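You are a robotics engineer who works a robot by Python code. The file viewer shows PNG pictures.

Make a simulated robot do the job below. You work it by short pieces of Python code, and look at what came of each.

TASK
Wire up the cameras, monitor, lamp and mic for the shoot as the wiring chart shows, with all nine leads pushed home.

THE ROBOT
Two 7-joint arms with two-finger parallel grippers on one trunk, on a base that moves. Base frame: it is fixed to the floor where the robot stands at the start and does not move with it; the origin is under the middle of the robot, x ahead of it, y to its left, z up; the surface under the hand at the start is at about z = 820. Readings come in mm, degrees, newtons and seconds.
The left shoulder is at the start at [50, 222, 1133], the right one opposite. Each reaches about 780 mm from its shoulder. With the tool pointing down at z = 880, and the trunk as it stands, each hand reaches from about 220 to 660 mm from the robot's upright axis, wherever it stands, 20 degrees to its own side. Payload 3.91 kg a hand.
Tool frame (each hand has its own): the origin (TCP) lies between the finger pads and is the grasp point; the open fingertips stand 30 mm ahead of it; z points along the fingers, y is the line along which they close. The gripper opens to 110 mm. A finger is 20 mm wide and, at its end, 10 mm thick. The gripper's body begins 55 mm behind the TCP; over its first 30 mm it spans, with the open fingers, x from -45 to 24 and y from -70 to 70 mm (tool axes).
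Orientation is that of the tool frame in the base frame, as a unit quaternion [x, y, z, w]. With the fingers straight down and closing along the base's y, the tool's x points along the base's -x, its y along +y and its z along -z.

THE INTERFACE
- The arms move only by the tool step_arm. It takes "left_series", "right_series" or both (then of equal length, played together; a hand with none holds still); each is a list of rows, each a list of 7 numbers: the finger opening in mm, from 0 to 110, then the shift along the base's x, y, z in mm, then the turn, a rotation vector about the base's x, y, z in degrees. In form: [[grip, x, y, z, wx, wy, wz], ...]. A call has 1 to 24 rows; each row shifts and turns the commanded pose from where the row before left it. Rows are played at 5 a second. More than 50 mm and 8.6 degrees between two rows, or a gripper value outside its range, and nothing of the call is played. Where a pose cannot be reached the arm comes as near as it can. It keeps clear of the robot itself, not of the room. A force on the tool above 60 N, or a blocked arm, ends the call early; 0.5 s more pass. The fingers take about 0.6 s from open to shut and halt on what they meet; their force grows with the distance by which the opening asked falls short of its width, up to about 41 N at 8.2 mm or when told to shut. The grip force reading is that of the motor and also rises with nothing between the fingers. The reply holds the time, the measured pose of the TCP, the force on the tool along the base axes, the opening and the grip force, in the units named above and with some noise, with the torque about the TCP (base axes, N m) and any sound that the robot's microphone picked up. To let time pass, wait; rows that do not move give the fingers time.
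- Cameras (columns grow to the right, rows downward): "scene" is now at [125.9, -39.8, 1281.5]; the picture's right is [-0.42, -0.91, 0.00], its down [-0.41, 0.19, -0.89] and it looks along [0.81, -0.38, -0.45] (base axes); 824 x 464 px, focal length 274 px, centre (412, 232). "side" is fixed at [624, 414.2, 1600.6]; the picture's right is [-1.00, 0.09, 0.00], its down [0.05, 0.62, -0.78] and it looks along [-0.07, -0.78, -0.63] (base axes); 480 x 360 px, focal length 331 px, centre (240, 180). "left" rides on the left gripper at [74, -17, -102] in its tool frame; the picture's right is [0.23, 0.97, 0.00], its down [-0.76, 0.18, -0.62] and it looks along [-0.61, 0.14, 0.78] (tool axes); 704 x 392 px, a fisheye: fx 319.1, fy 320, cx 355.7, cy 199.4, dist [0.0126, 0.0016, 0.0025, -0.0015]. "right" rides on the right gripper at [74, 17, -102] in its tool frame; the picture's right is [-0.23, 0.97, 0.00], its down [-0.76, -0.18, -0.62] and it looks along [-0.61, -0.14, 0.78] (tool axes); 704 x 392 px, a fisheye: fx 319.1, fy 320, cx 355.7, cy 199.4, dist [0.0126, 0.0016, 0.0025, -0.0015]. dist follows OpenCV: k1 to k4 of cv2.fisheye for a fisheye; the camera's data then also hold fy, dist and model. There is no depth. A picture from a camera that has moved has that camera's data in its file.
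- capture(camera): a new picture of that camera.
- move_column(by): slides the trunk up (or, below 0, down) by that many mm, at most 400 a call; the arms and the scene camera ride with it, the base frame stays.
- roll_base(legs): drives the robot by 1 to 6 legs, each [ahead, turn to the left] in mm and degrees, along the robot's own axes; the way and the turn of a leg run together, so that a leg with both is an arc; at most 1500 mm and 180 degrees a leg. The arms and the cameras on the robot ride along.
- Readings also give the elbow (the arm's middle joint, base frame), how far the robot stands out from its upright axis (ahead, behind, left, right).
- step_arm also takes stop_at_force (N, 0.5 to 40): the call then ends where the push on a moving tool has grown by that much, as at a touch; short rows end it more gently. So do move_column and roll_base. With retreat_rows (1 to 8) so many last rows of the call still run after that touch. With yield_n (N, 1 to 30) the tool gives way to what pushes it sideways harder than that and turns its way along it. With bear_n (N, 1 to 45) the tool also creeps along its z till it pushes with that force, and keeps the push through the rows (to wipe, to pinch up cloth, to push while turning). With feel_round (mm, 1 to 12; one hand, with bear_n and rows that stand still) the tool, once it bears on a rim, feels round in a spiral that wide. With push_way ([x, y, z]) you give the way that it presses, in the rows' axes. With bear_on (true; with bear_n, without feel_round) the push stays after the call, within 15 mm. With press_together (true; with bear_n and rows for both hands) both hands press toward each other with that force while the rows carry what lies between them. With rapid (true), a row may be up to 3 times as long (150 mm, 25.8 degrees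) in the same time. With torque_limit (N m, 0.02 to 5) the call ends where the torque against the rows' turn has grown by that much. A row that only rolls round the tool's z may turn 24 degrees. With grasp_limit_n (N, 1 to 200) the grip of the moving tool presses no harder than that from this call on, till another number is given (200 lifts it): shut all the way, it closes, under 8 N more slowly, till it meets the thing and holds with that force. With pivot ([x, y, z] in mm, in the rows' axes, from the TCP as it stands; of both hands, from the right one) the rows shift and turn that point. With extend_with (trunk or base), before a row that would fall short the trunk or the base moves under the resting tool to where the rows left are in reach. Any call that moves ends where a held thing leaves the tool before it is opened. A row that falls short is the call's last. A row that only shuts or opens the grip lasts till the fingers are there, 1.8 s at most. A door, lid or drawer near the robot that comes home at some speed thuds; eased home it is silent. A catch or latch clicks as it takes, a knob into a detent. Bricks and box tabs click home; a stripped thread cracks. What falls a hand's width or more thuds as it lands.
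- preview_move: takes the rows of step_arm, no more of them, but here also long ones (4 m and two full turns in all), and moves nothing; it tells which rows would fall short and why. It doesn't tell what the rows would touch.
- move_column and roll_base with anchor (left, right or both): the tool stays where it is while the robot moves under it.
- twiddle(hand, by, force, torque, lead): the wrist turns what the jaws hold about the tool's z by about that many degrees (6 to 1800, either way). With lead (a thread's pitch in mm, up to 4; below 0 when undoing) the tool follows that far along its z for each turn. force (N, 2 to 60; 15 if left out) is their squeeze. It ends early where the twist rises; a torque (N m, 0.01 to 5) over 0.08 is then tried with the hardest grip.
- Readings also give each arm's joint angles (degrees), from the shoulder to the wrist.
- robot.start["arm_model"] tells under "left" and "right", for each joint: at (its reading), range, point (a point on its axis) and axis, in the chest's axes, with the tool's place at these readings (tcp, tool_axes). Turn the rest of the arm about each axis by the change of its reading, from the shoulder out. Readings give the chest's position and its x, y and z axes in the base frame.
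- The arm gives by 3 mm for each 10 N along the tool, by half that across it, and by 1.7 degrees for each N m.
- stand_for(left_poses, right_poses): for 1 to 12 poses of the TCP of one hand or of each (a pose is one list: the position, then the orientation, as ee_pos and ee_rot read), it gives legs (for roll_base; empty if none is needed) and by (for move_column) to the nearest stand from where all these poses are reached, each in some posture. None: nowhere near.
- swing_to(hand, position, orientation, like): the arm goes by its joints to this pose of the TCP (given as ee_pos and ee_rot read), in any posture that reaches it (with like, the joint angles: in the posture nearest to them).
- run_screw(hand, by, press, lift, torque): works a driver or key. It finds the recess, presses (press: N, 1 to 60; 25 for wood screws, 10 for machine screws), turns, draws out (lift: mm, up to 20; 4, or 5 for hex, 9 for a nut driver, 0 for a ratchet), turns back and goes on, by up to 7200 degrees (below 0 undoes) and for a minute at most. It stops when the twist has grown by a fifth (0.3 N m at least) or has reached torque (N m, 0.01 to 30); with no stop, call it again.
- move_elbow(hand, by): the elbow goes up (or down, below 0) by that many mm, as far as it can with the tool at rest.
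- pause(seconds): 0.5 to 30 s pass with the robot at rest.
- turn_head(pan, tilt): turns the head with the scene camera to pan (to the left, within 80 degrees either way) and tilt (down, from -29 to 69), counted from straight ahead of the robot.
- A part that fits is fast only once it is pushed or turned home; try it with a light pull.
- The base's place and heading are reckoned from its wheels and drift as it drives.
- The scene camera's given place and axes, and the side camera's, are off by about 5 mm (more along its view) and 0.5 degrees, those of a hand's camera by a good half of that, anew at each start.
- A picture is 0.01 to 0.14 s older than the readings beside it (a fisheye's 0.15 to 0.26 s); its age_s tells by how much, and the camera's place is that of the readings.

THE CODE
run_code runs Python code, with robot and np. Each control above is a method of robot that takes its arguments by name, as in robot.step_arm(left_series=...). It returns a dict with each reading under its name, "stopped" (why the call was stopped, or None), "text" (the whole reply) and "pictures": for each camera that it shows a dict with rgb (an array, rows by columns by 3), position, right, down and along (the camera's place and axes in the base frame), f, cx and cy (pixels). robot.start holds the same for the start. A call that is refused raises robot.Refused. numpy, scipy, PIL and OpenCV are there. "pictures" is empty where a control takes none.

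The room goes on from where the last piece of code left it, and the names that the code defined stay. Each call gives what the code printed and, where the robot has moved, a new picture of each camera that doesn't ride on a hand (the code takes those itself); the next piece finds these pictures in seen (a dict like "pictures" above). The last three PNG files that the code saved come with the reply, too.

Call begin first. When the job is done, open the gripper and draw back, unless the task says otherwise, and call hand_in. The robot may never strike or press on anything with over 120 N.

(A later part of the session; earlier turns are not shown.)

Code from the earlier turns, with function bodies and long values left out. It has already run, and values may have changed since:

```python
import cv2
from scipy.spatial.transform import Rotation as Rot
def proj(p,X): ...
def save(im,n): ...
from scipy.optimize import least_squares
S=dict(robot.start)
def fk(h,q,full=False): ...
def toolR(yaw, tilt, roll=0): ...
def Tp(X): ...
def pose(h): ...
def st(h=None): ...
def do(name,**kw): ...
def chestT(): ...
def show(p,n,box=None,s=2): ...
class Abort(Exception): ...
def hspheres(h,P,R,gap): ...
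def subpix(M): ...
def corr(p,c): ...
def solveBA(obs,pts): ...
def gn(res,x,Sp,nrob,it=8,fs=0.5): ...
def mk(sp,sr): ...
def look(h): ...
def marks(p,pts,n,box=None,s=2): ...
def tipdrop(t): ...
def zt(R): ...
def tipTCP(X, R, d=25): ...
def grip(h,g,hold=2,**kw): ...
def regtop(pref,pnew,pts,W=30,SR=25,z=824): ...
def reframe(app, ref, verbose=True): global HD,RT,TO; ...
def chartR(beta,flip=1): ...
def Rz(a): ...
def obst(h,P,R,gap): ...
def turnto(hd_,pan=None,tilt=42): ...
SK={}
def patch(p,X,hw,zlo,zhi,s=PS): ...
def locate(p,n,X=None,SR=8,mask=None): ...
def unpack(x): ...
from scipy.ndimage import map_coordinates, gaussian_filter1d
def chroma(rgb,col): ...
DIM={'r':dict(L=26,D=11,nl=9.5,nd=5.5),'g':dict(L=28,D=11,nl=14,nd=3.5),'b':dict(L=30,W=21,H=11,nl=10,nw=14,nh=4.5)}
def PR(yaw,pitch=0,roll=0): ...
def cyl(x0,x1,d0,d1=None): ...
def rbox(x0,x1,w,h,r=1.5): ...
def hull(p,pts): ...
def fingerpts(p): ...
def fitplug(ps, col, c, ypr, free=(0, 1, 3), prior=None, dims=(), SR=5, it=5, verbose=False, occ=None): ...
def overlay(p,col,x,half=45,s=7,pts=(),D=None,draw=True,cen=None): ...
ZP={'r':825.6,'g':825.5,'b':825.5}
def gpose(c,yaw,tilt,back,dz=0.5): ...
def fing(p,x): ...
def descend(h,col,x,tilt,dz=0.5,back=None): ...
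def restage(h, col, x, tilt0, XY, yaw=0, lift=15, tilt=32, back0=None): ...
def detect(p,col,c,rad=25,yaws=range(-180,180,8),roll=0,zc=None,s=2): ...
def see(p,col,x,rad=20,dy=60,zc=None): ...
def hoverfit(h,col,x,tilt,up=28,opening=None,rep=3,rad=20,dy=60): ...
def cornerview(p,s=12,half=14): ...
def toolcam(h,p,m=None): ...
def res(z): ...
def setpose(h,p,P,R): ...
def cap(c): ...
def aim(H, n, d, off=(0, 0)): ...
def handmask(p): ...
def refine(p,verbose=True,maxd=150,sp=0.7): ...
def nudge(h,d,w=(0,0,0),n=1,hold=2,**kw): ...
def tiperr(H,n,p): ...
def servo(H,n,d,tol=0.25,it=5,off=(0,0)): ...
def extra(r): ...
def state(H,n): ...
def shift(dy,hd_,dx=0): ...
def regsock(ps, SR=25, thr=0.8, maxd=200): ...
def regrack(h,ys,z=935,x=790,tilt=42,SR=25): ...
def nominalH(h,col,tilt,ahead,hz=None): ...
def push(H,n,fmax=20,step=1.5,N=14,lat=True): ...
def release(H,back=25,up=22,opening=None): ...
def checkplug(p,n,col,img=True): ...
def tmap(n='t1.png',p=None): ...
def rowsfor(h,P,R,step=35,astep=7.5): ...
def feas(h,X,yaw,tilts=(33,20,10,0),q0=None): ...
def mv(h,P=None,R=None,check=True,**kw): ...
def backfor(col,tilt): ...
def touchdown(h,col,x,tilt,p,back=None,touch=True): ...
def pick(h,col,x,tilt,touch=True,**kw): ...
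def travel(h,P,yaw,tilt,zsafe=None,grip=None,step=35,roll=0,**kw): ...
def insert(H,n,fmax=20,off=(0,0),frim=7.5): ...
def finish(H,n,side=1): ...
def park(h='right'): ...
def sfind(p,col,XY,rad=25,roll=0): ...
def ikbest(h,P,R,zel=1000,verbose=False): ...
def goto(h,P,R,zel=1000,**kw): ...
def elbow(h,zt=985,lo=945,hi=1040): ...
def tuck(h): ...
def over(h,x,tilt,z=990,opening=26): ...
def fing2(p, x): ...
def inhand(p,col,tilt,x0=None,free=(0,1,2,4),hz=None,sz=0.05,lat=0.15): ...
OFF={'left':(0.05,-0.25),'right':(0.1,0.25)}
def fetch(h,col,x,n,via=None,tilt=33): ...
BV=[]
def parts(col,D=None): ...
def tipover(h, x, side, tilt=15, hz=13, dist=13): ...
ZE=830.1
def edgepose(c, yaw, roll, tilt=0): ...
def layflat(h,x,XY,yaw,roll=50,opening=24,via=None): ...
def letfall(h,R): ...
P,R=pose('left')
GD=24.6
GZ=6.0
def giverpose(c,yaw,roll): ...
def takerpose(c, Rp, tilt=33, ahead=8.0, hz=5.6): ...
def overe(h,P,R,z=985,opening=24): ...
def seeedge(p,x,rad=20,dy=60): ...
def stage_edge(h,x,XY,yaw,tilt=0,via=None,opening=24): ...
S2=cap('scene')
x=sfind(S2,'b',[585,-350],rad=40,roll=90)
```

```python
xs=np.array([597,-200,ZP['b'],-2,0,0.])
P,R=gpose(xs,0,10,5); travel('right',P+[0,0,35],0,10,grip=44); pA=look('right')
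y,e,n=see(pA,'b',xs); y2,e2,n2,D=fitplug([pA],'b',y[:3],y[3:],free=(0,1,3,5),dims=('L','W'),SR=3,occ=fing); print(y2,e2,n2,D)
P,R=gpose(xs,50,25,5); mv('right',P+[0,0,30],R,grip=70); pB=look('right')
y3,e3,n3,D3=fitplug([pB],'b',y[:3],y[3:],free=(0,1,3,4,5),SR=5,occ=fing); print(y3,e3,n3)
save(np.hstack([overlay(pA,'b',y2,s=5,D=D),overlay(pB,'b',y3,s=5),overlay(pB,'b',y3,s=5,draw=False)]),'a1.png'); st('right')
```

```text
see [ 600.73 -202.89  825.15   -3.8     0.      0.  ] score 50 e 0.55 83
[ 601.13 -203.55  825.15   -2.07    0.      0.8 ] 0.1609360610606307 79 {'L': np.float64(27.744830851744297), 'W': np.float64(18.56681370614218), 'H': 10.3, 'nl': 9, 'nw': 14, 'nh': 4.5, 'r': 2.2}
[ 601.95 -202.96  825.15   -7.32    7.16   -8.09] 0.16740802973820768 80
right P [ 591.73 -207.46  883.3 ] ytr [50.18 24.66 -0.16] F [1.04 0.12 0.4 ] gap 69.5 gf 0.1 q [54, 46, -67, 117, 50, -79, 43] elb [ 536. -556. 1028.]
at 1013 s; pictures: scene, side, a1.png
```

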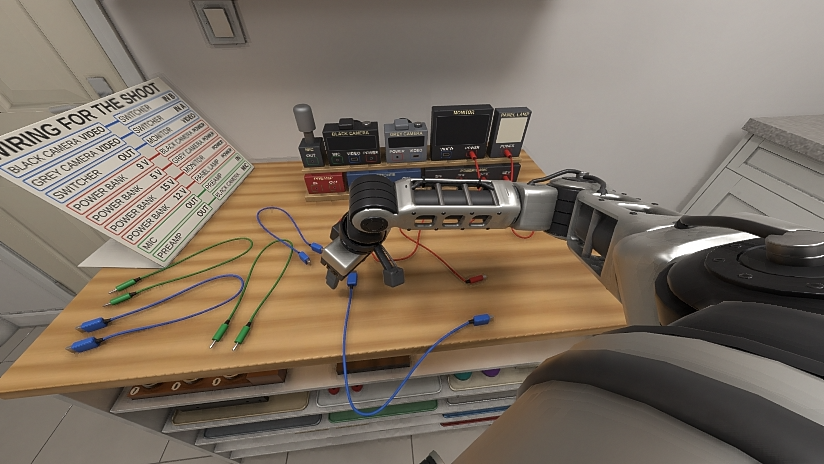

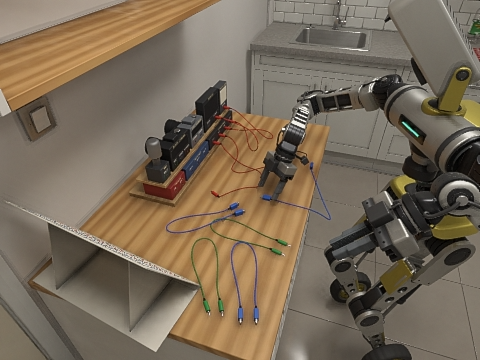

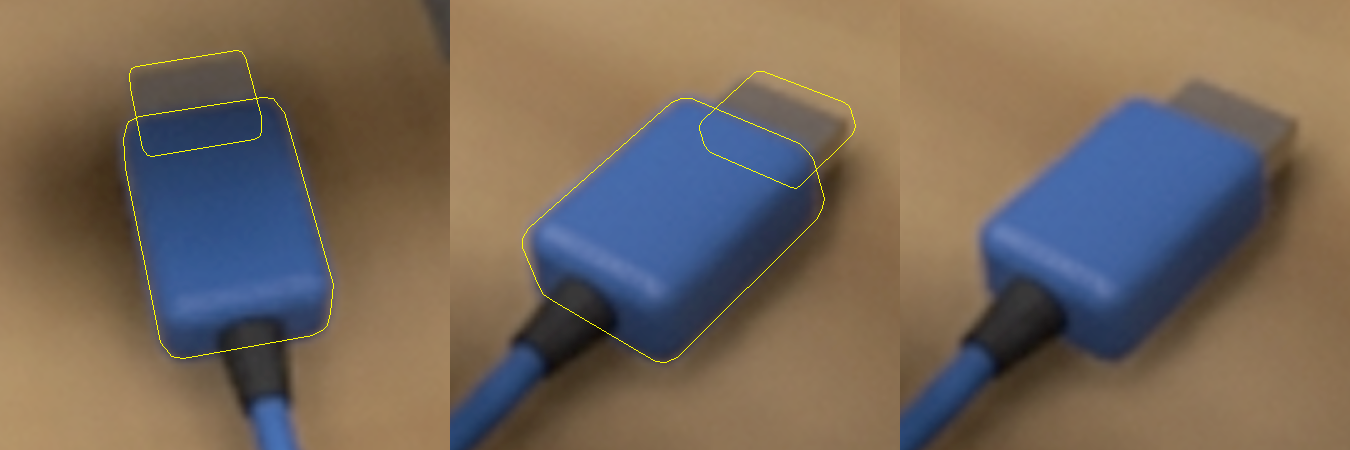

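```python
DIM['b'].update(L=27,W=18.7,H=11.0); ZP['b']=825.5; ZE=829.4
for ps,x0 in(([pA],[601,-203,825.5,-2,0,0]),([pB],[601,-203,825.5,-2,0,0]),([BV[0]],[520,-436.5,ZE,-90,0,90]),([BV[1]],[521,-436.5,ZE,-90,0,90]),([BV[2]],[521,-437.5,ZE,-90,0,90])):
    y,e,n,D=fitplug(ps,'b',x0[:3],x0[3:],free=(0,1,3),dims=('L','W') if x0[5]==0 else ('L','H'),SR=5,occ=fing); print(y,round(e,2),n,{k:round(float(v),1) for k,v in D.items()})
print(ikbest('right',*gpose([601,-203],-2,33,7.6)))
x,t,i1=pick('right','b',[601,-203,825.5,-2,0,0],33,opening=33)
p=look('right'); H=inhand(p,'b',t); save(np.hstack([i1[:448],H['img']]),'a1.png'); st('right')
```

```text
[ 600.86 -203.47  825.5    -2.01    0.      0.  ] 0.16 78 {'L': 27.2, 'W': 18.5, 'H': 11.0, 'nl': 9.0, 'nw': 14.0, 'nh': 4.5, 'r': 2.2}
[ 601.84 -203.37  825.5    -2.62    0.      0.  ] 0.09 79 {'L': 27.1, 'W': 18.8, 'H': 11.0, 'nl': 9.0, 'nw': 14.0, 'nh': 4.5, 'r': 2.2}
[ 519.99 -436.85  829.4   -89.46    0.     90.  ] 0.09 81 {'L': 26.7, 'W': 18.7, 'H': 11.3, 'nl': 9.0, 'nw': 14.0, 'nh': 4.5, 'r': 2.2}
[ 520.71 -437.26  829.4   -89.37    0.     90.  ] 0.1 81 {'L': 26.9, 'W': 18.7, 'H': 11.3, 'nl': 9.0, 'nw': 14.0, 'nh': 4.5, 'r': 2.2}
[ 520.45 -438.02  829.4   -89.24    0.     90.  ] 0.08 102 {'L': 27.3, 'W': 18.7, 'H': 11.4, 'nl': 9.0, 'nw': 14.0, 'nh': 4.5, 'r': 2.2}
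(array([  58.24,   31.94,  -81.89,  111.69,   30.01, -100.76,  104.74]), np.float64(0.0007997921880157267))
  see [ 602.59 -204.07  825.5    -2.05    0.      0.  ] score 51 e 0.16 74
  down z -1.3065073885131369 F [ 0.41 -0.69  3.  ] dxy [0.48 0.1 ]
  gap 17.8 F [ 0.33 -1.27  2.9 ]
  inhand [ 8.02 -0.34  5.68  0.    1.98  0.  ] e 0.34 21
right P [ 586.85 -203.25  874.1 ] ytr [-2.05 32.85  0.17] F [-0.2 -0.3  0.1] gap 17.8 gf 40.9 q [50, 30, -68, 114, 25, -108, 95] elb [ 526. -480.  982.]
at 1025 s; pictures: scene, side, a1.png
```

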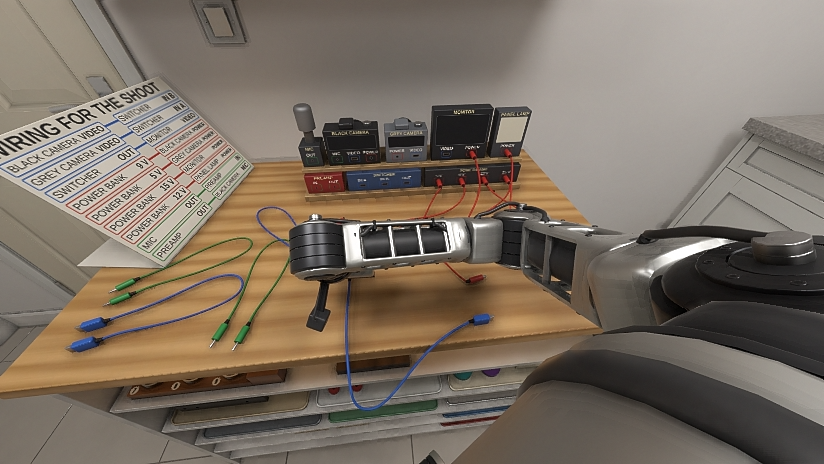

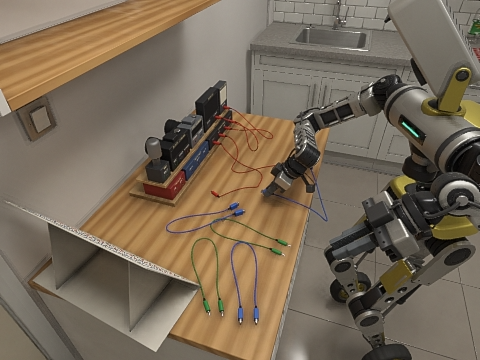

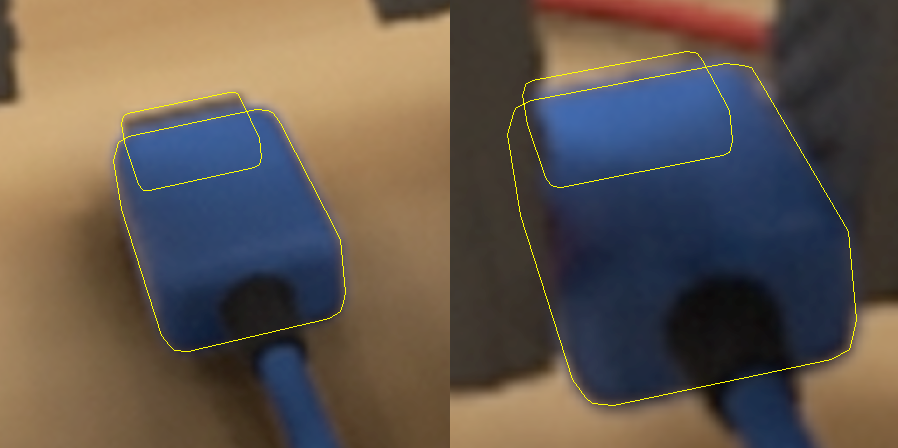

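```python
import inspect
DIM['b'].update(H=11.3,nl=8.7); ZP['b']=825.65
def fitplug(ps,col,c,ypr,free=(0,1,3),prior=None,dims=(),SR=5,it=5,verbose=False,occ=None):
    x=np.r_[c,ypr].astype(float); D=dict(DIM[col]); chs=[chroma(p['rgb'],col) for p in ps]
    for k in range(it):
        sr=SR if k<2 else 2.5; E=[]
        R=PR(*x[3:]); body,nose,tail=parts(col,D)
        for p,ch in zip(ps,chs):
            uv,i=hull(p,body@R.T+x[:3]); cen=uv.mean(0); v_=x[:3]-p['position']; away=(R[:,0]@v_)/np.linalg.norm(v_)
            ex_=[]
            for q in ([tail] if away>0.3 else [nose] if away<-0.3 else [nose,tail]):
                u2,i2=hull(p,q@R.T+x[:3]); ex_.append(u2[i2].astype(np.float32))
            if occ is not None:
                for f in occ(p,x): u2,i2=hull(p,f); ex_.append(u2[i2].astype(np.float32))
            for a,b in zip(i,np.roll(i,-1)):
                d=uv[b]-uv[a]; l=np.linalg.norm(d)
                if l<1e-3: continue
                n=np.array([d[1],-d[0]])/l
                if n@(uv[a]-cen)<0: n=-n
                m=max(1,int(round(l/1.5)))
                for t in (np.arange(m)+.5)/m:
                    q=uv[a]+t*d
                    if not(4<q[0]<ch.shape[1]-5 and 4<q[1]<ch.shape[0]-5): continue
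                    if any(cv2.pointPolygonTest(e,(float(q[0]),float(q[1])),True)>-1.2 for e in ex_): continue
                    s=np.arange(-sr-1,sr+1.01,.25); v=map_coordinates(ch,[q[1]+s*n[1],q[0]+s*n[0]],order=1)
                    g=-gaussian_filter1d(v,2.5,order=1)*4; j=4+np.argmax(g[4:-4]*(1-0.25*(s[4:-4]/sr)**2))
                    if g[j]<4: continue
                    dj=np.clip((g[j-1]-g[j+1])/(2*(g[j-1]-2*g[j]+g[j+1])-1e-9),-1,1)
                    E.append((p,a,b,t,n,q+n*(s[j]+.25*dj),min(1,l/1.5)**.5*min(1,g[j]/15)))
        if len(E)<6: return x,99,0,D
        fr=list(free)
        def res(z):
            y=x.copy(); y[fr]=z[:len(fr)]; D2=dict(D)
            for kk,vv in zip(dims,z[len(fr):]): D2[kk]=vv
            W=parts(col,D2)[0]@PR(*y[3:]).T+y[:3]; U={id(p):proj(p,W) for p in ps}
            r=[w*(n@((1-t)*U[id(p)][a]+t*U[id(p)][b]-q)) for p,a,b,t,n,q,w in E]
            if prior is not None: r+=list(prior(y))
            return np.array(r)
        s=least_squares(res,np.r_[x[fr],[D[kk] for kk in dims]],loss='cauchy',f_scale=0.5 if k>1 else 1.5)
        x[fr]=s.x[:len(fr)]
        for kk,vv in zip(dims,s.x[len(fr):]): D[kk]=vv
    return x,float(np.median(np.abs(s.fun[:len(E)]))),len(E),D
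H0=inhand(p,'b',t,lat=0.05)
travel('right',[700,-290,890],0,33,step=15); travel('right',[806,-342,885],0,33,step=15); st('right')
p=look('right'); H=inhand(p,'b',t,lat=0.05)
P,R=aim(H,'OUT',12,OFF['right']); mv('right',P,R,step=12,fix=False)
p,e=servo(H,'OUT',3,tol=0.35,it=4,off=OFF['right'])
xw=np.r_[p['P']+p['R']@H['c'],0,0,0]
save(np.hstack([H0['img'],H['img'],overlay(p,'b',xw,s=7,half=32,draw=False,pts=[SK['OUT']+[0,dy,dz] for dy in(-7,7) for dz in(-2.3,2.3)])]),'a1.png')
```

```text
inhand [ 7.95 -0.04  5.81  0.    1.76  0.  ] e 0.11 36
right P [ 805.62 -341.74  884.3 ] ytr [ 0.12 33.08  0.07] F [-0.05 -0.13 -0.8 ] gap 17.8 gf 40.9 q [41, 42, -34, 87, 28, -82, 50] elb [ 513. -553.  989.]
  inhand [ 7.78 -0.01  5.8   0.    1.78  0.  ] e 0.11 36
  refine [('INA', 0.99, [0.4, -0.3]), ('INB', 0.98, [0.3, -0.4]), ('OUT', 0.92, [0.3, -0.4]), ('p5', 0.98, [0.2, -0.2]), ('bVID', 0.91, [0.5, -0.2])] dP [ 0.19 -0.26  0.23]
  err [-7.25 -0.47  0.24] rot [-0.16  0.22  0.12] F [-0.28 -0.12 -0.4 ]
  err [-0.01 -0.32 -0.6 ] rot [-0.2   0.09  0.12] F [-0.54 -0.02  0.7 ]
  err [0.11 0.68 0.36] rot [-0.17  0.08  0.11] F [ 0.17 -0.14 -0.3 ]
  err [ 0.09 -0.31 -0.58] rot [-0.12  0.14  0.12] F [ 0.47 -0.34  1.1 ]
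at 1037 s; pictures: scene, side, a1.png
```

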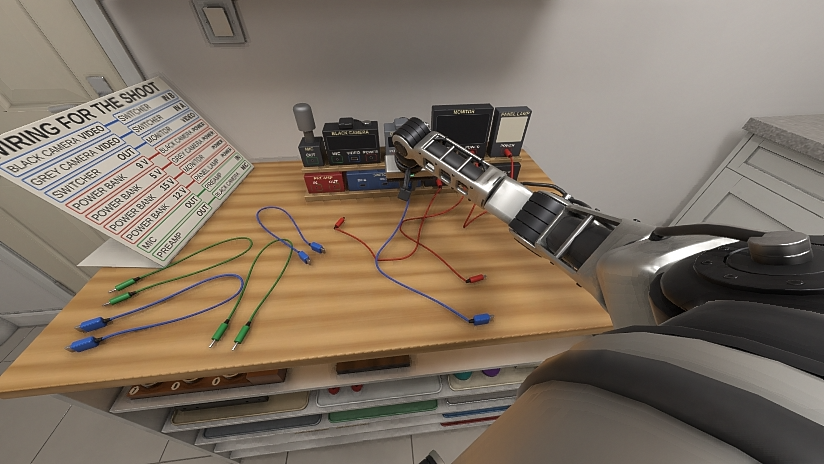

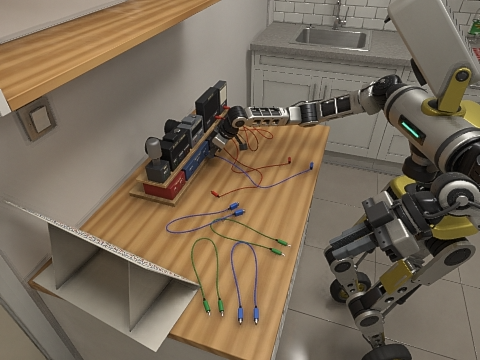

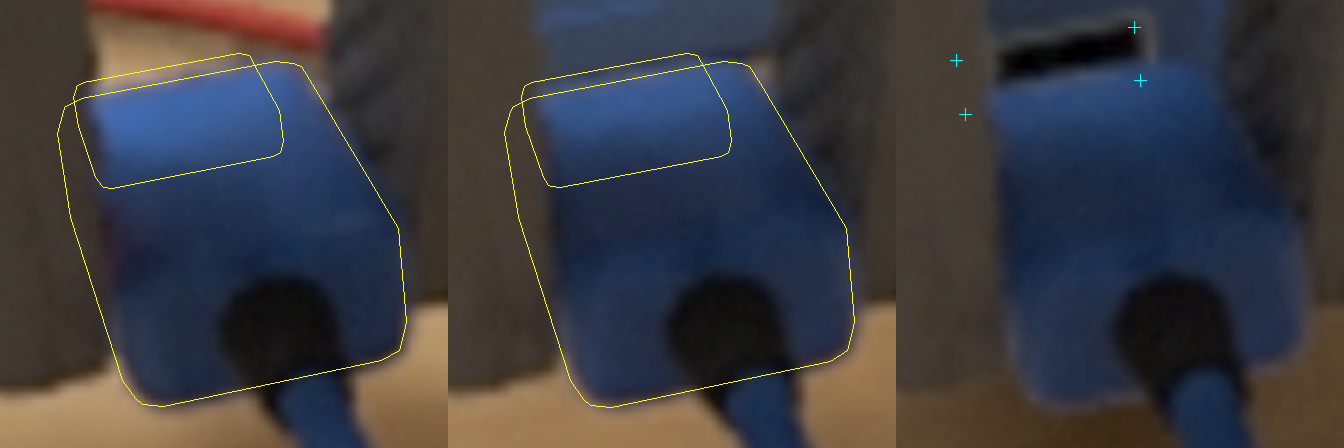

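```python
import datetime
print(H)
print(st())
```

```text
{'x': array([  7.78,  -0.01, 825.8 ,   0.  ,   1.78,   0.  ]), 'tip': array([-18.69,  -0.01,  40.83]), 'Rp': array([[-0.86,  0.  , -0.52],
       [ 0.  ,  1.  ,  0.  ],
       [ 0.52,  0.  , -0.86]]), 'c': array([ 0.32, -0.01, 29.36]), 'img': array([[[ 69,  59,  52],
        [ 68,  59,  51],
        [ 68,  59,  51],
        ...,
        [ 63,  57,  51],
        [ 64,  57,  51],
        [ 64,  58,  51]],

       [[ 69,  59,  52],
        [ 68,  59,  51],
        [ 68,  59,  51],
        ...,
        [ 63,  57,  51],
        [ 64,  57,  51],
        [ 64,  58,  51]],

       [[ 69,  59,  52],
        [ 69,  59,  51],
        [ 68,  59,  51],
        ...,
        [ 63,  57,  51],
        [ 64,  57,  51],
        [ 64,  58,  51]],

       ...,

       [[160, 126,  87],
        [160, 126,  88],
        [160, 126,  88],
        ...,
        [132, 103,  70],
        [132, 103,  70],
        [132, 103,  69]],

       [[160, 126,  88],
        [160, 126,  88],
        [160, 126,  88],
        ...,
        [132, 103,  70],
        [132, 103,  70],
        [132, 103,  70]],

       [[160, 126,  88],
        [160, 126,  88],
        [160, 126,  88],
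        ...,
        [132, 103,  70],
        [132, 103,  70],
        [132, 103,  70]]], shape=(448, 448, 3), dtype=uint8), 'col': 'b', 'tilt': np.float64(32.89580126460012), 'e': 0.1110049020874822, 'n': 36, 'h': 'right'}
left P [ 349.43  202.15 1130.8 ] ytr [18.72 50.1   0.18] F [ 0.02 -0.54 -0.5 ] gap 15.7 gf 0.0 q [88, 90, -64, 128, 79, -65, 33] elb [ -58.  198. 1158.]
right P [ 856.55 -342.32  880.5 ] ytr [-0.12 31.25  0.12] F [ 0.47 -0.34  1.1 ] gap 17.8 gf 40.8 q [49, 37, -35, 70, 30, -77, 42] elb [ 532. -521. 1001.]
base [ 131.57 -294.01] 28.3 out [645.0, 293.0, 582.0, 462.0] chest [ 129.83 -293.78 1149.3 ] travel [-391.0, 92.0] t 1037.4
None
at 1037 s; pictures: none, as the robot has not moved
```

```python
ok,p=insert(H,'OUT',off=OFF['right'])
print(ok)
from PIL import Image
Image.fromarray(p['rgb']).save('a.png')
```

```text
  refine [('INA', 0.98, [0.4, 0.6]), ('INB', 0.98, [0.9, 0.6]), ('OUT', 0.93, [1.4, 0.7]), ('p5', 0.98, [1.9, 0.9]), ('bVID', 0.9, [0.5, 0.2])] dP [-1.01 -1.06 -0.15]
  err [-9.72  0.04  1.22] rot [-0.09  0.09  0.14] F [-0.24 -0.21 -0.7 ]
  err [-0.05 -0.06  0.32] rot [-0.15  0.12  0.11] F [-0.33 -0.25  0.1 ]
  tip [-0.96  0.32  0.26] F [ 0.01  0.22 -0.2 ] M [ 0.01 -0.01  0.  ] gap 17.8
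  tip [-0.1   0.41  0.28] F [-0.24 -1.2   0.6 ] M [0.03 0.   0.01] gap 17.8
  tip [1.02 0.1  0.08] F [-1.42  1.02  0.  ] M [0.03 0.07 0.01] gap 17.8
  tip [2.88 0.15 0.03] F [-3.76  0.11 -0.3 ] M [-0.02  0.07 -0.01] gap 17.8
  tip [3.29 0.21 0.08] F [-4.84 -0.9   0.8 ] M [-0.06  0.13 -0.04] gap 17.8
  tip [ 3.99  0.19 -0.02] F [-7.51 -2.28  0.4 ] M [-0.03  0.19 -0.05] gap 17.8
  tip [ 4.65  0.18 -0.08] F [-9.24 -0.3  -0.5 ] M [ 0.    0.22 -0.07] gap 17.8
  tip [ 5.2   0.19 -0.05] F [-12.1   -1.76   1.7 ] M [-0.06  0.29 -0.02] gap 17.8
  tip [ 7.77  0.2  -0.07] F [-10.89  -2.54  -0.8 ] M [-0.04  0.24 -0.07] gap 17.8
  >>  | heard: snap
  tip [ 8.69  0.17 -0.19] F [-9.37 -1.01 -0.1 ] M [-0.06  0.24  0.01] gap 17.8
  tip [ 9.61  0.16 -0.15] F [-11.31   0.44   1.9 ] M [-0.02  0.27 -0.04] gap 17.8
  tip [ 9.83  0.18 -0.17] F [-15.14  -0.79   0.5 ] M [ 0.    0.27 -0.01] gap 17.8
  tip [ 9.81  0.18 -0.24] F [-19.43  -0.69   2.  ] M [-0.01  0.45 -0.03] gap 17.8
  tip [ 9.88  0.15 -0.23] F [-22.72  -1.14  -0.5 ] M [ 0.01  0.48 -0.03] gap 17.8
  snap True depth 9.9 of 8.7
True
at 1055 s; pictures: scene, side, a.png
```

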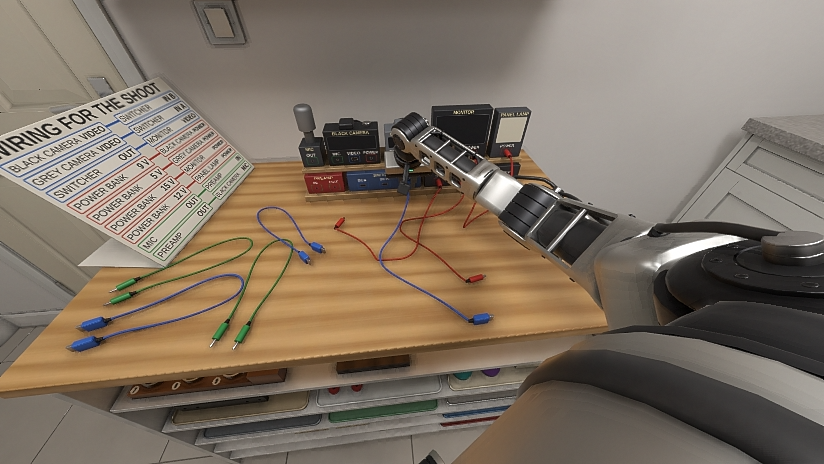

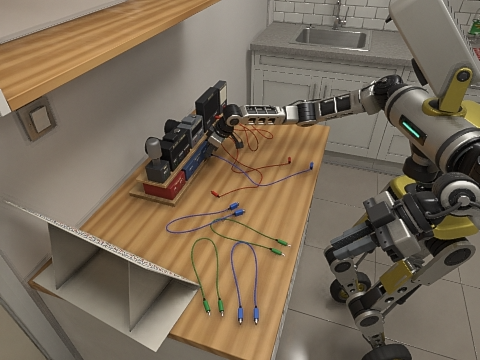

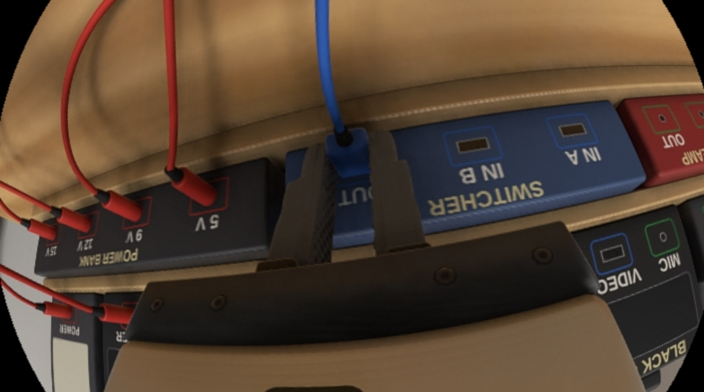

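```python
im=finish(H,'OUT'); save(im,'a.png'); st()
show(cap('right'),'a2.png',s=1.5)
```

```text
check OUT gap to panel -0.7 yaw,pitch [ 0.9  -1.42] e 0.38 71 refs 5
left P [ 349.59  202.55 1129.7 ] ytr [18.53 49.95  0.02] F [-0.17  0.14 -0.7 ] gap 15.7 gf 0.0 q [88, 90, -64, 128, 79, -65, 33] elb [ -58.  198. 1158.]
right P [ 828.93 -313.31  910.4 ] ytr [-29.87  32.88   0.27] F [-0.29  0.42  0.4 ] gap 69.8 gf 0.0 q [54, 26, -36, 68, 13, -97, 71] elb [ 538. -461. 1003.]
base [ 131.57 -294.01] 28.3 out [656.0, 293.0, 582.0, 415.0] chest [ 129.46 -295.68 1148.1 ] travel [-390.0, 92.0] t 1061.9
at 1062 s; pictures: scene, side, a.png, a2.png
```

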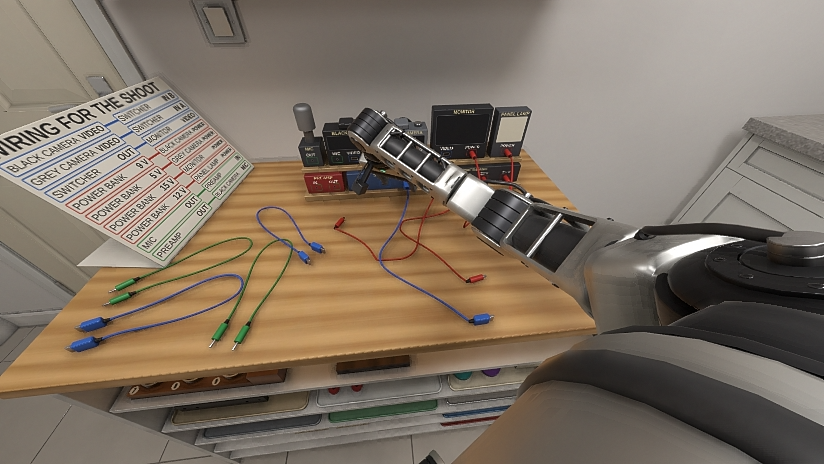

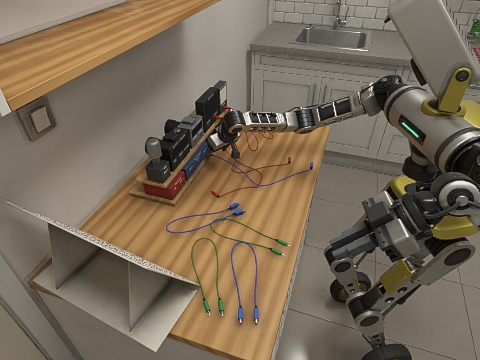

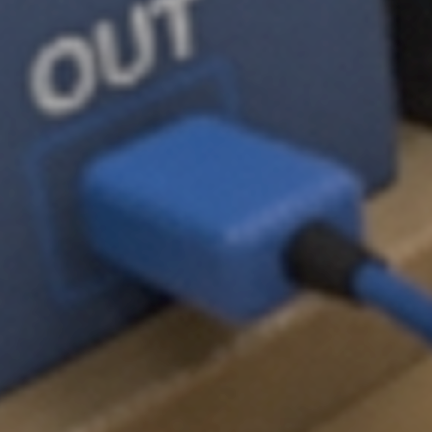

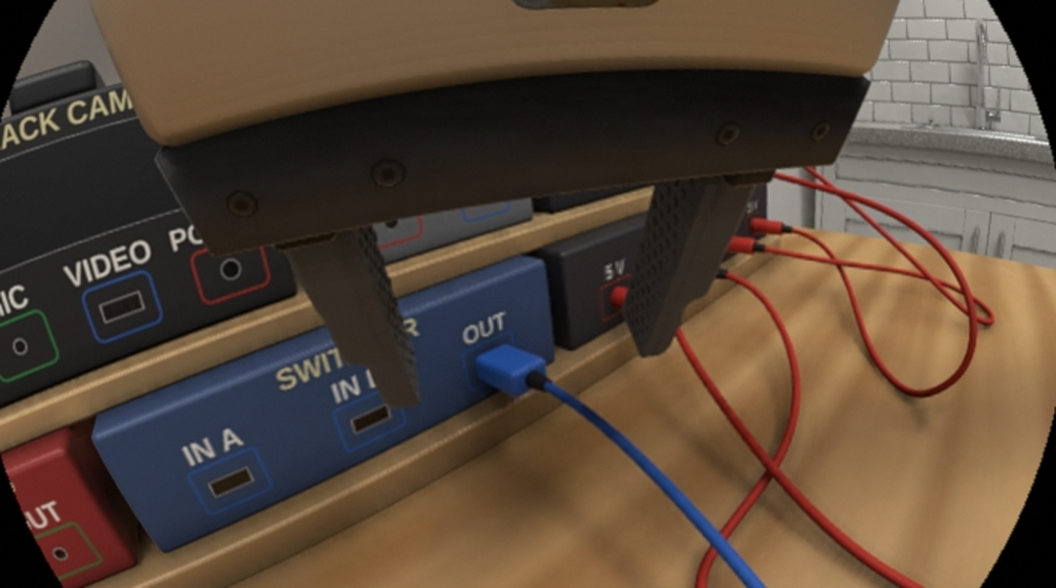

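```python
tmap()
```

```text
at 1062 s; pictures: t1.png
```

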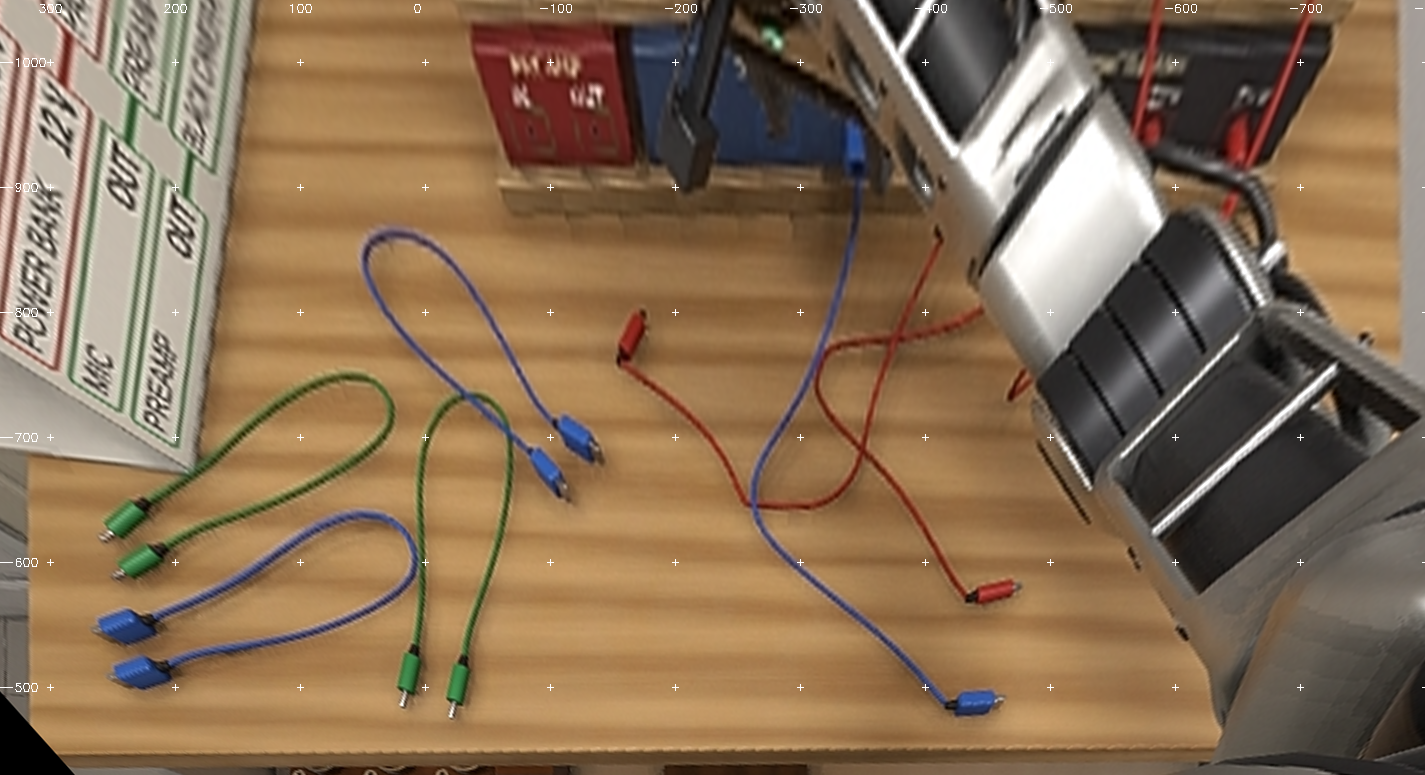

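```python
mv('right',[780,-330,990],toolR(-10,33),fix=False)
goto('right',[680,-620,1040],toolR(10,33)); st()
p=cap('scene'); x=sfind(p,'b',(487,-435),roll=90); xb=x.copy()
for yaw in (x[3],x[3]+180):
    P,R=giverpose([x[0],x[1],ZE],yaw,0); print(yaw,ikbest('left',P,R), ikbest('left',P+[0,0,100],R))
for c in ([600,-190,925],[600,-250,925]):
  for yaw in (0,25):
    print(c,yaw,[ (np.round(q),round(e,1)) for q,e in (ikbest('left',*giverpose(c,yaw,-45)), ikbest('right',*takerpose(c,Rz(yaw)@Rot.from_euler('x',45,degrees=True).as_matrix())))])
```

```text
left P [ 349.59  202.55 1129.6 ] ytr [18.53 49.95  0.02] F [ 0.35 -0.06 -0.2 ] gap 15.7 gf 0.0 q [88, 90, -64, 128, 79, -65, 33] elb [ -58.  198. 1158.]
right P [ 679.4  -619.71 1039.9 ] ytr [10.1  33.08  0.25] F [0.01 0.22 0.6 ] gap 69.8 gf 0.1 q [-38, 63, 68, 115, 70, -90, 15] elb [ 351. -736. 1048.]
base [ 131.57 -294.01] 28.3 out [463.0, 293.0, 582.0, 600.0] chest [ 129.55 -295.64 1148.  ] travel [-390.0, 92.0] t 1066.5
  found [ 485.  -438.   830.5  -84.     0.    90. ] 44
-84.0 (array([ 58.53, -21.  , -89.99,  80.47,  57.74, -74.7 , -12.71]), np.float64(88.0426759595961)) (array([ 84.71, -21.  , -89.99,  84.63,  83.31, -69.52,  -6.8 ]), np.float64(91.73527511623651))
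96.0 (array([ 62.07, -21.  , -89.99,  79.27,  61.6 , -81.1 , 166.48]), np.float64(55.937299181760565)) (array([ 86.97, -21.  , -89.84,  82.63,  86.79, -76.57, 170.  ]), np.float64(58.72116982930171))
[600, -190, 925] 0 [(array([ 68., -10., -51.,  40.,  88., -88.,  13.]), np.float64(0.0)), (array([ 37.,  52., -55., 134.,  20., -68., 115.]), np.float64(0.0))]
[600, -190, 925] 25 [(array([ 64.,   7., -62.,  72.,  86., -67.,  49.]), np.float64(0.0)), (array([ 23.,  53., -31., 126.,  55., -53.,  67.]), np.float64(0.0))]
[600, -250, 925] 0 [(array([ 73., -12., -67.,  41., 102., -78.,  17.]), np.float64(0.0)), (array([ 15.,  60., -32., 140.,  25., -62., 107.]), np.float64(0.0))]
[600, -250, 925] 25 [(array([ 58.,  -3., -56.,  72.,  72., -71.,  54.]), np.float64(0.0)), (array([  6.,  62., -14., 129.,  66., -48.,  59.]), np.float64(0.0))]
at 1066 s; pictures: scene, side
```

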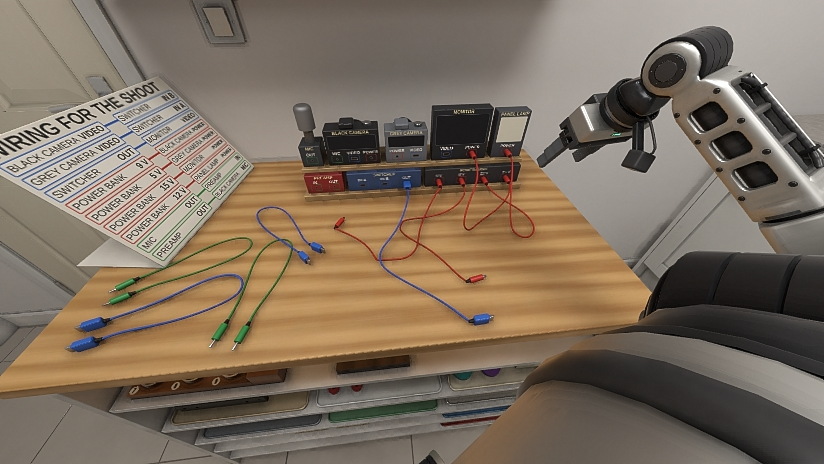

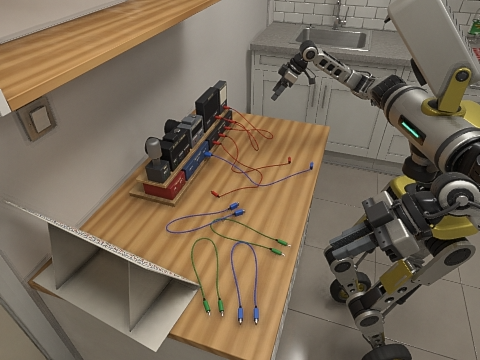

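```python
for yaw in (-84,96):
  for tl in (0,-15,15):
    P,R=edgepose([485,-438,ZE],yaw,0,tl); print(yaw,tl,[(np.round(q),round(e,1)) for q,e in (ikbest('right',P,R), ikbest('right',P+[0,0,120],R))])
for XY in ((560,-180),(560,-240),(520,-200),(600,-150)):
  for yaw in (0,25,50):
    print(XY,yaw,[(np.round(q),round(e,1)) for q,e in (ikbest('left',*giverpose([*XY,ZE],yaw,0)),ikbest('right',*edgepose([*XY,ZE],yaw,0,0)))])
```

```text
-84 0 [(array([ -16.,   62.,   -1.,  142.,   59., -101.,  158.]), np.float64(0.0)), (array([  13.,   80.,   -4.,  142.,   95., -104.,  167.]), np.float64(13.9))]
-84 -15 [(array([-31.,  44.,  23., 140.,  63., -98., 137.]), np.float64(0.0)), (array([ -23.,   64.,   39.,  142.,   95., -105.,  153.]), np.float64(10.6))]
-84 15 [(array([ 113.,   61., -145.,  139.,   72.,  -74., -170.]), np.float64(0.6)), (array([  81.,   69.,  -78.,  142.,   95., -113., -170.]), np.float64(18.3))]
96 0 [(array([ -17.,   62.,    0.,  142.,   59., -100.,  -23.]), np.float64(0.0)), (array([  10.,   79.,   -0.,  142.,   95., -105.,  -13.]), np.float64(13.9))]
96 -15 [(array([  39.,   71.,  -64.,  139.,   63., -102.,   -2.]), np.float64(0.0)), (array([  93.,   75.,  -89.,  142.,   95., -107.,    1.]), np.float64(8.1))]
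96 15 [(array([-32.,  46.,  24., 140.,  64., -96., -42.]), np.float64(0.0)), (array([ -24.,   64.,   40.,  142.,   95., -105.,  -27.]), np.float64(10.3))]
(560, -180) 0 [(array([ 68., -13., -77.,  55.,  62., -92.,  36.]), np.float64(0.0)), (array([  57.,   28.,  -66.,   99.,   62., -100.,   90.]), np.float64(0.0))]
(560, -180) 25 [(array([ 66., -11., -74.,  57.,  59., -93.,  60.]), np.float64(0.0)), (array([  57.,   28.,  -66.,   99.,   62., -100.,   65.]), np.float64(0.0))]
(560, -180) 50 [(array([ 66.,  -9., -74.,  60.,  59., -94.,  86.]), np.float64(0.0)), (array([  57.,   28.,  -66.,   99.,   62., -100.,   40.]), np.float64(0.0))]
(560, -240) 0 [(array([ 74., -21., -90.,  49.,  75., -84.,  42.]), np.float64(2.0)), (array([  52.,   39.,  -62.,  109.,   63., -100.,   89.]), np.float64(0.0))]
(560, -240) 25 [(array([ 70., -20., -83.,  50.,  67., -89.,  65.]), np.float64(0.0)), (array([  52.,   39.,  -62.,  109.,   63., -100.,   64.]), np.float64(0.0))]
(560, -240) 50 [(array([ 69., -17., -81.,  54.,  65., -90.,  91.]), np.float64(0.0)), (array([  52.,   39.,  -63.,  109.,   63., -100.,   39.]), np.float64(0.0))]
(520, -200) 0 [(array([ 65.,  -9., -78.,  69.,  62., -95.,  46.]), np.float64(0.0)), (array([  56.,   32.,  -69.,  109.,   63., -100.,   98.]), np.float64(0.0))]
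(520, -200) 25 [(array([ 64.,  -7., -77.,  71.,  60., -96.,  70.]), np.float64(0.0)), (array([  56.,   32.,  -69.,  109.,   63., -100.,   73.]), np.float64(0.0))]
(520, -200) 50 [(array([  59.,   -6.,  -71.,   74.,   54., -100.,   93.]), np.float64(0.0)), (array([  56.,   32.,  -69.,  109.,   63., -100.,   48.]), np.float64(0.0))]
(600, -150) 0 [(array([ 74., -19., -81.,  34.,  69., -85.,  24.]), np.float64(0.0)), (array([  58.,   21.,  -62.,   84.,   59., -100.,   82.]), np.float64(0.0))]
(600, -150) 25 [(array([ 73., -17., -79.,  37.,  67., -86.,  49.]), np.float64(0.0)), (array([  58.,   22.,  -62.,   85.,   59., -100.,   57.]), np.float64(0.0))]
(600, -150) 50 [(array([ 71., -14., -75.,  42.,  64., -88.,  75.]), np.float64(0.0)), (array([  58.,   22.,  -62.,   85.,   59., -100.,   32.]), np.float64(0.0))]
at 1066 s; pictures: none, as the robot has not moved
```

```python
Rx=lambda a:Rot.from_euler('x',a,degrees=True).as_matrix(); Ry=lambda a:Rot.from_euler('y',a,degrees=True).as_matrix()
AX=np.array([[0,0,-1.],[0,1,0],[1,0,0]])
def axpose(c,Rp,roll=0,gap=1.8):
    # hand facing the nose; finger tips 'gap' before the body's front face
    R=Rp@Rx(roll)@AX; return np.array(c,float)+Rp[:,0]*(13.5+gap+30),R
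def holdpose(c,Rp,tilt):  # broad-face grasp, tips 4 mm past the axis
    R=Rp@toolR(0,tilt); return np.array(c,float)-26*R[:,2]-1.0*Rp[:,0],R
for c in ([560,-200,930],[580,-170,930]):
  for psi in (70,95,120):
    for pit in (0,25):
        Rp=Rz(psi)@Ry(-pit); o=[]
        for h,(P,R) in (('right',holdpose(c,Rp,0)),('right',takerpose(c,Rp)),('left',axpose(c,Rp,0)),('left',axpose(c,Rp,90)),('left',axpose(c,Rp,-90))):
            q,e=ikbest(h,P,R); o.append(f'{np.round(q).astype(int).tolist()} {e:.0f}')
        print(c,psi,pit,' | '.join(o))
```

```text
[560, -200, 930] 70 0 [75, 35, -71, 106, 80, -103, 26] 0 | [44, 48, -44, 129, 58, -83, 22] 0 | [68, -13, -75, 8, 147, -109, 69] 24 | [68, -13, -74, 8, 147, -109, 159] 24 | [68, -13, -77, 8, 149, -109, -21] 24
[560, -200, 930] 70 25 [47, 42, -44, 125, 60, -94, 21] 0 | [17, 60, -34, 136, 42, -46, 21] 0 | [76, -10, -81, 21, 136, -102, 74] 0 | [78, -10, -94, 21, 150, -100, 162] 0 | [76, -10, -81, 21, 136, -102, -16] 0
[560, -200, 930] 95 0 [75, 35, -71, 106, 80, -103, 1] 0 | [41, 47, -38, 120, 75, -83, -12] 0 | [54, 12, -67, 58, 145, -73, 82] 0 | [58, 13, -75, 58, 154, -71, 168] 0 | [52, 11, -63, 58, 141, -74, -6] 0
[560, -200, 930] 95 25 [47, 43, -41, 118, 72, -92, -9] 0 | [16, 51, -20, 121, 86, -57, -33] 0 | [54, 11, -53, 72, 107, -77, 110] 0 | [53, 10, -50, 72, 104, -78, -160] 0 | [57, 13, -58, 72, 112, -73, 19] 0
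[560, -200, 930] 120 0 [75, 35, -71, 105, 80, -103, -24] 0 | [46, 42, -37, 108, 87, -91, -42] 0 | [41, 26, -64, 90, 138, -35, 89] 0 | [57, 30, -87, 90, -3, 28, -28] 0 | [44, 27, -69, 90, 146, -32, -6] 0
[560, -200, 930] 120 25 [50, 40, -42, 108, 82, -96, -37] 0 | [33, 48, -32, 102, 108, -74, -61] 0 | [49, 24, -60, 100, 90, -47, 142] 0 | [56, 27, -69, 100, 96, -40, -129] 0 | [49, 25, -61, 100, 90, -47, 52] 0
[580, -170, 930] 70 0 [76, 29, -71, 96, 78, -103, 22] 0 | [47, 42, -46, 122, 57, -84, 19] 0 | [66, -12, -31, 8, 104, -111, 71] 41 | [68, -11, -63, 8, 136, -109, 160] 41 | [67, -12, -44, 8, 117, -110, -19] 41
[580, -170, 930] 70 25 [50, 36, -46, 117, 58, -94, 19] 0 | [25, 53, -39, 130, 43, -49, 19] 0 | [78, -14, -84, 8, 138, -105, 68] 14 | [78, -14, -80, 8, 134, -106, 158] 14 | [78, -14, -81, 8, 136, -106, -22] 14
[580, -170, 930] 95 0 [76, 29, -71, 96, 78, -103, -3] 0 | [47, 42, -41, 112, 73, -83, -14] 0 | [52, 5, -49, 45, 129, -86, 84] 0 | [60, 9, -72, 45, 153, -80, 167] 0 | [56, 8, -60, 45, 141, -82, -9] 0
[580, -170, 930] 95 25 [50, 36, -43, 110, 70, -93, -12] 0 | [31, 53, -36, 115, 88, -50, -31] 0 | [57, 9, -50, 62, 108, -82, 105] 0 | [52, 4, -39, 62, 97, -88, -164] 0 | [58, 10, -52, 62, 110, -81, 14] 0
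[580, -170, 930] 120 0 [76, 29, -71, 96, 78, -103, -28] 0 | [50, 36, -39, 99, 84, -92, -44] 0 | [41, 24, -59, 83, 137, -42, 89] 0 | [58, 29, -86, 83, -6, 35, -25] 0 | [47, 27, -68, 83, 149, -38, -8] 0
[580, -170, 930] 120 25 [52, 33, -41, 99, 78, -99, -40] 0 | [43, 46, -42, 94, 110, -72, -63] 0 | [49, 23, -56, 93, 95, -52, 134] 0 | [60, 28, -72, 93, 107, -40, -139] 0 | [47, 22, -54, 93, 93, -54, 44] 0
at 1066 s; pictures: none, as the robot has not moved
```

```python
do('roll_base',legs=[[-60,0]]); st()
def hoveredge(h,x,tilt=0,opening=24):
    x=np.array(x,float)
    for k in range(3):
        P,R=edgepose(x[:3],x[3],0,tilt); mv(h,P+[0,0,28],R,grip=opening,fix=False); p=look(h)
        y,e,n=seeedge(p,x); d=np.linalg.norm(y[:2]-x[:2]); x=y
        if e>0.5 or n<25: break
        if d<5: break
    save(overlay(p,'b',y),'a1.png'); return x,e,n,p
x=xb.copy(); x[2]=ZE
overe('right',*edgepose(x[:3],x[3],0,0),z=950)
x,e,n,p=hoveredge('right',x); show(p,'a2.png',s=1.5); st()
```

```text
left P [ 296.75  172.33 1131.3 ] ytr [18.78 49.95  0.02] F [ 0.04 -0.85 -0.3 ] gap 15.7 gf 0.1 q [88, 90, -64, 128, 79, -65, 33] elb [-109.  169. 1157.]
right P [ 627.76 -647.67 1039.5 ] ytr [10.1  33.08  0.25] F [-0.11  0.5   0.4 ] gap 69.8 gf 0.1 q [-38, 63, 68, 115, 70, -90, 15] elb [ 302. -764. 1049.]
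base [  78.27 -319.41] 28.6 out [462.0, 293.0, 582.0, 600.0] chest [  76.09 -322.43 1148.3 ] travel [-390.0, 92.0] t 1067.7
  q [  20.   62.  -12.  134.   77. -115.  162.] elb [ 412. -690. 1023.]
  see [ 484.23 -434.9   829.4   -86.09    0.     90.  ] score 50 e 0.25 88
   roll-free [ 483.89 -435.    829.4   -86.45    0.     86.36] 0.22
left P [ 296.66  172.29 1131.  ] ytr [18.78 49.95  0.02] F [-0.09 -0.04 -0.9 ] gap 15.7 gf 0.0 q [88, 90, -64, 128, 79, -65, 33] elb [-109.  167. 1156.]
right P [ 486.01 -437.19  885.5 ] ytr [-83.96  -0.     0.  ] F [ 0.2  -0.46 -0.7 ] gap 23.6 gf 0.1 q [14, 67, -22, 132, 69, -99, 160] elb [ 403. -711. 1035.]
base [  78.   -319.53] 28.6 out [463.0, 293.0, 582.0, 567.0] chest [  75.93 -323.04 1148.2 ] travel [-390.0, 92.0] t 1074.2
at 1074 s; pictures: scene, side, a1.png, a2.png
```

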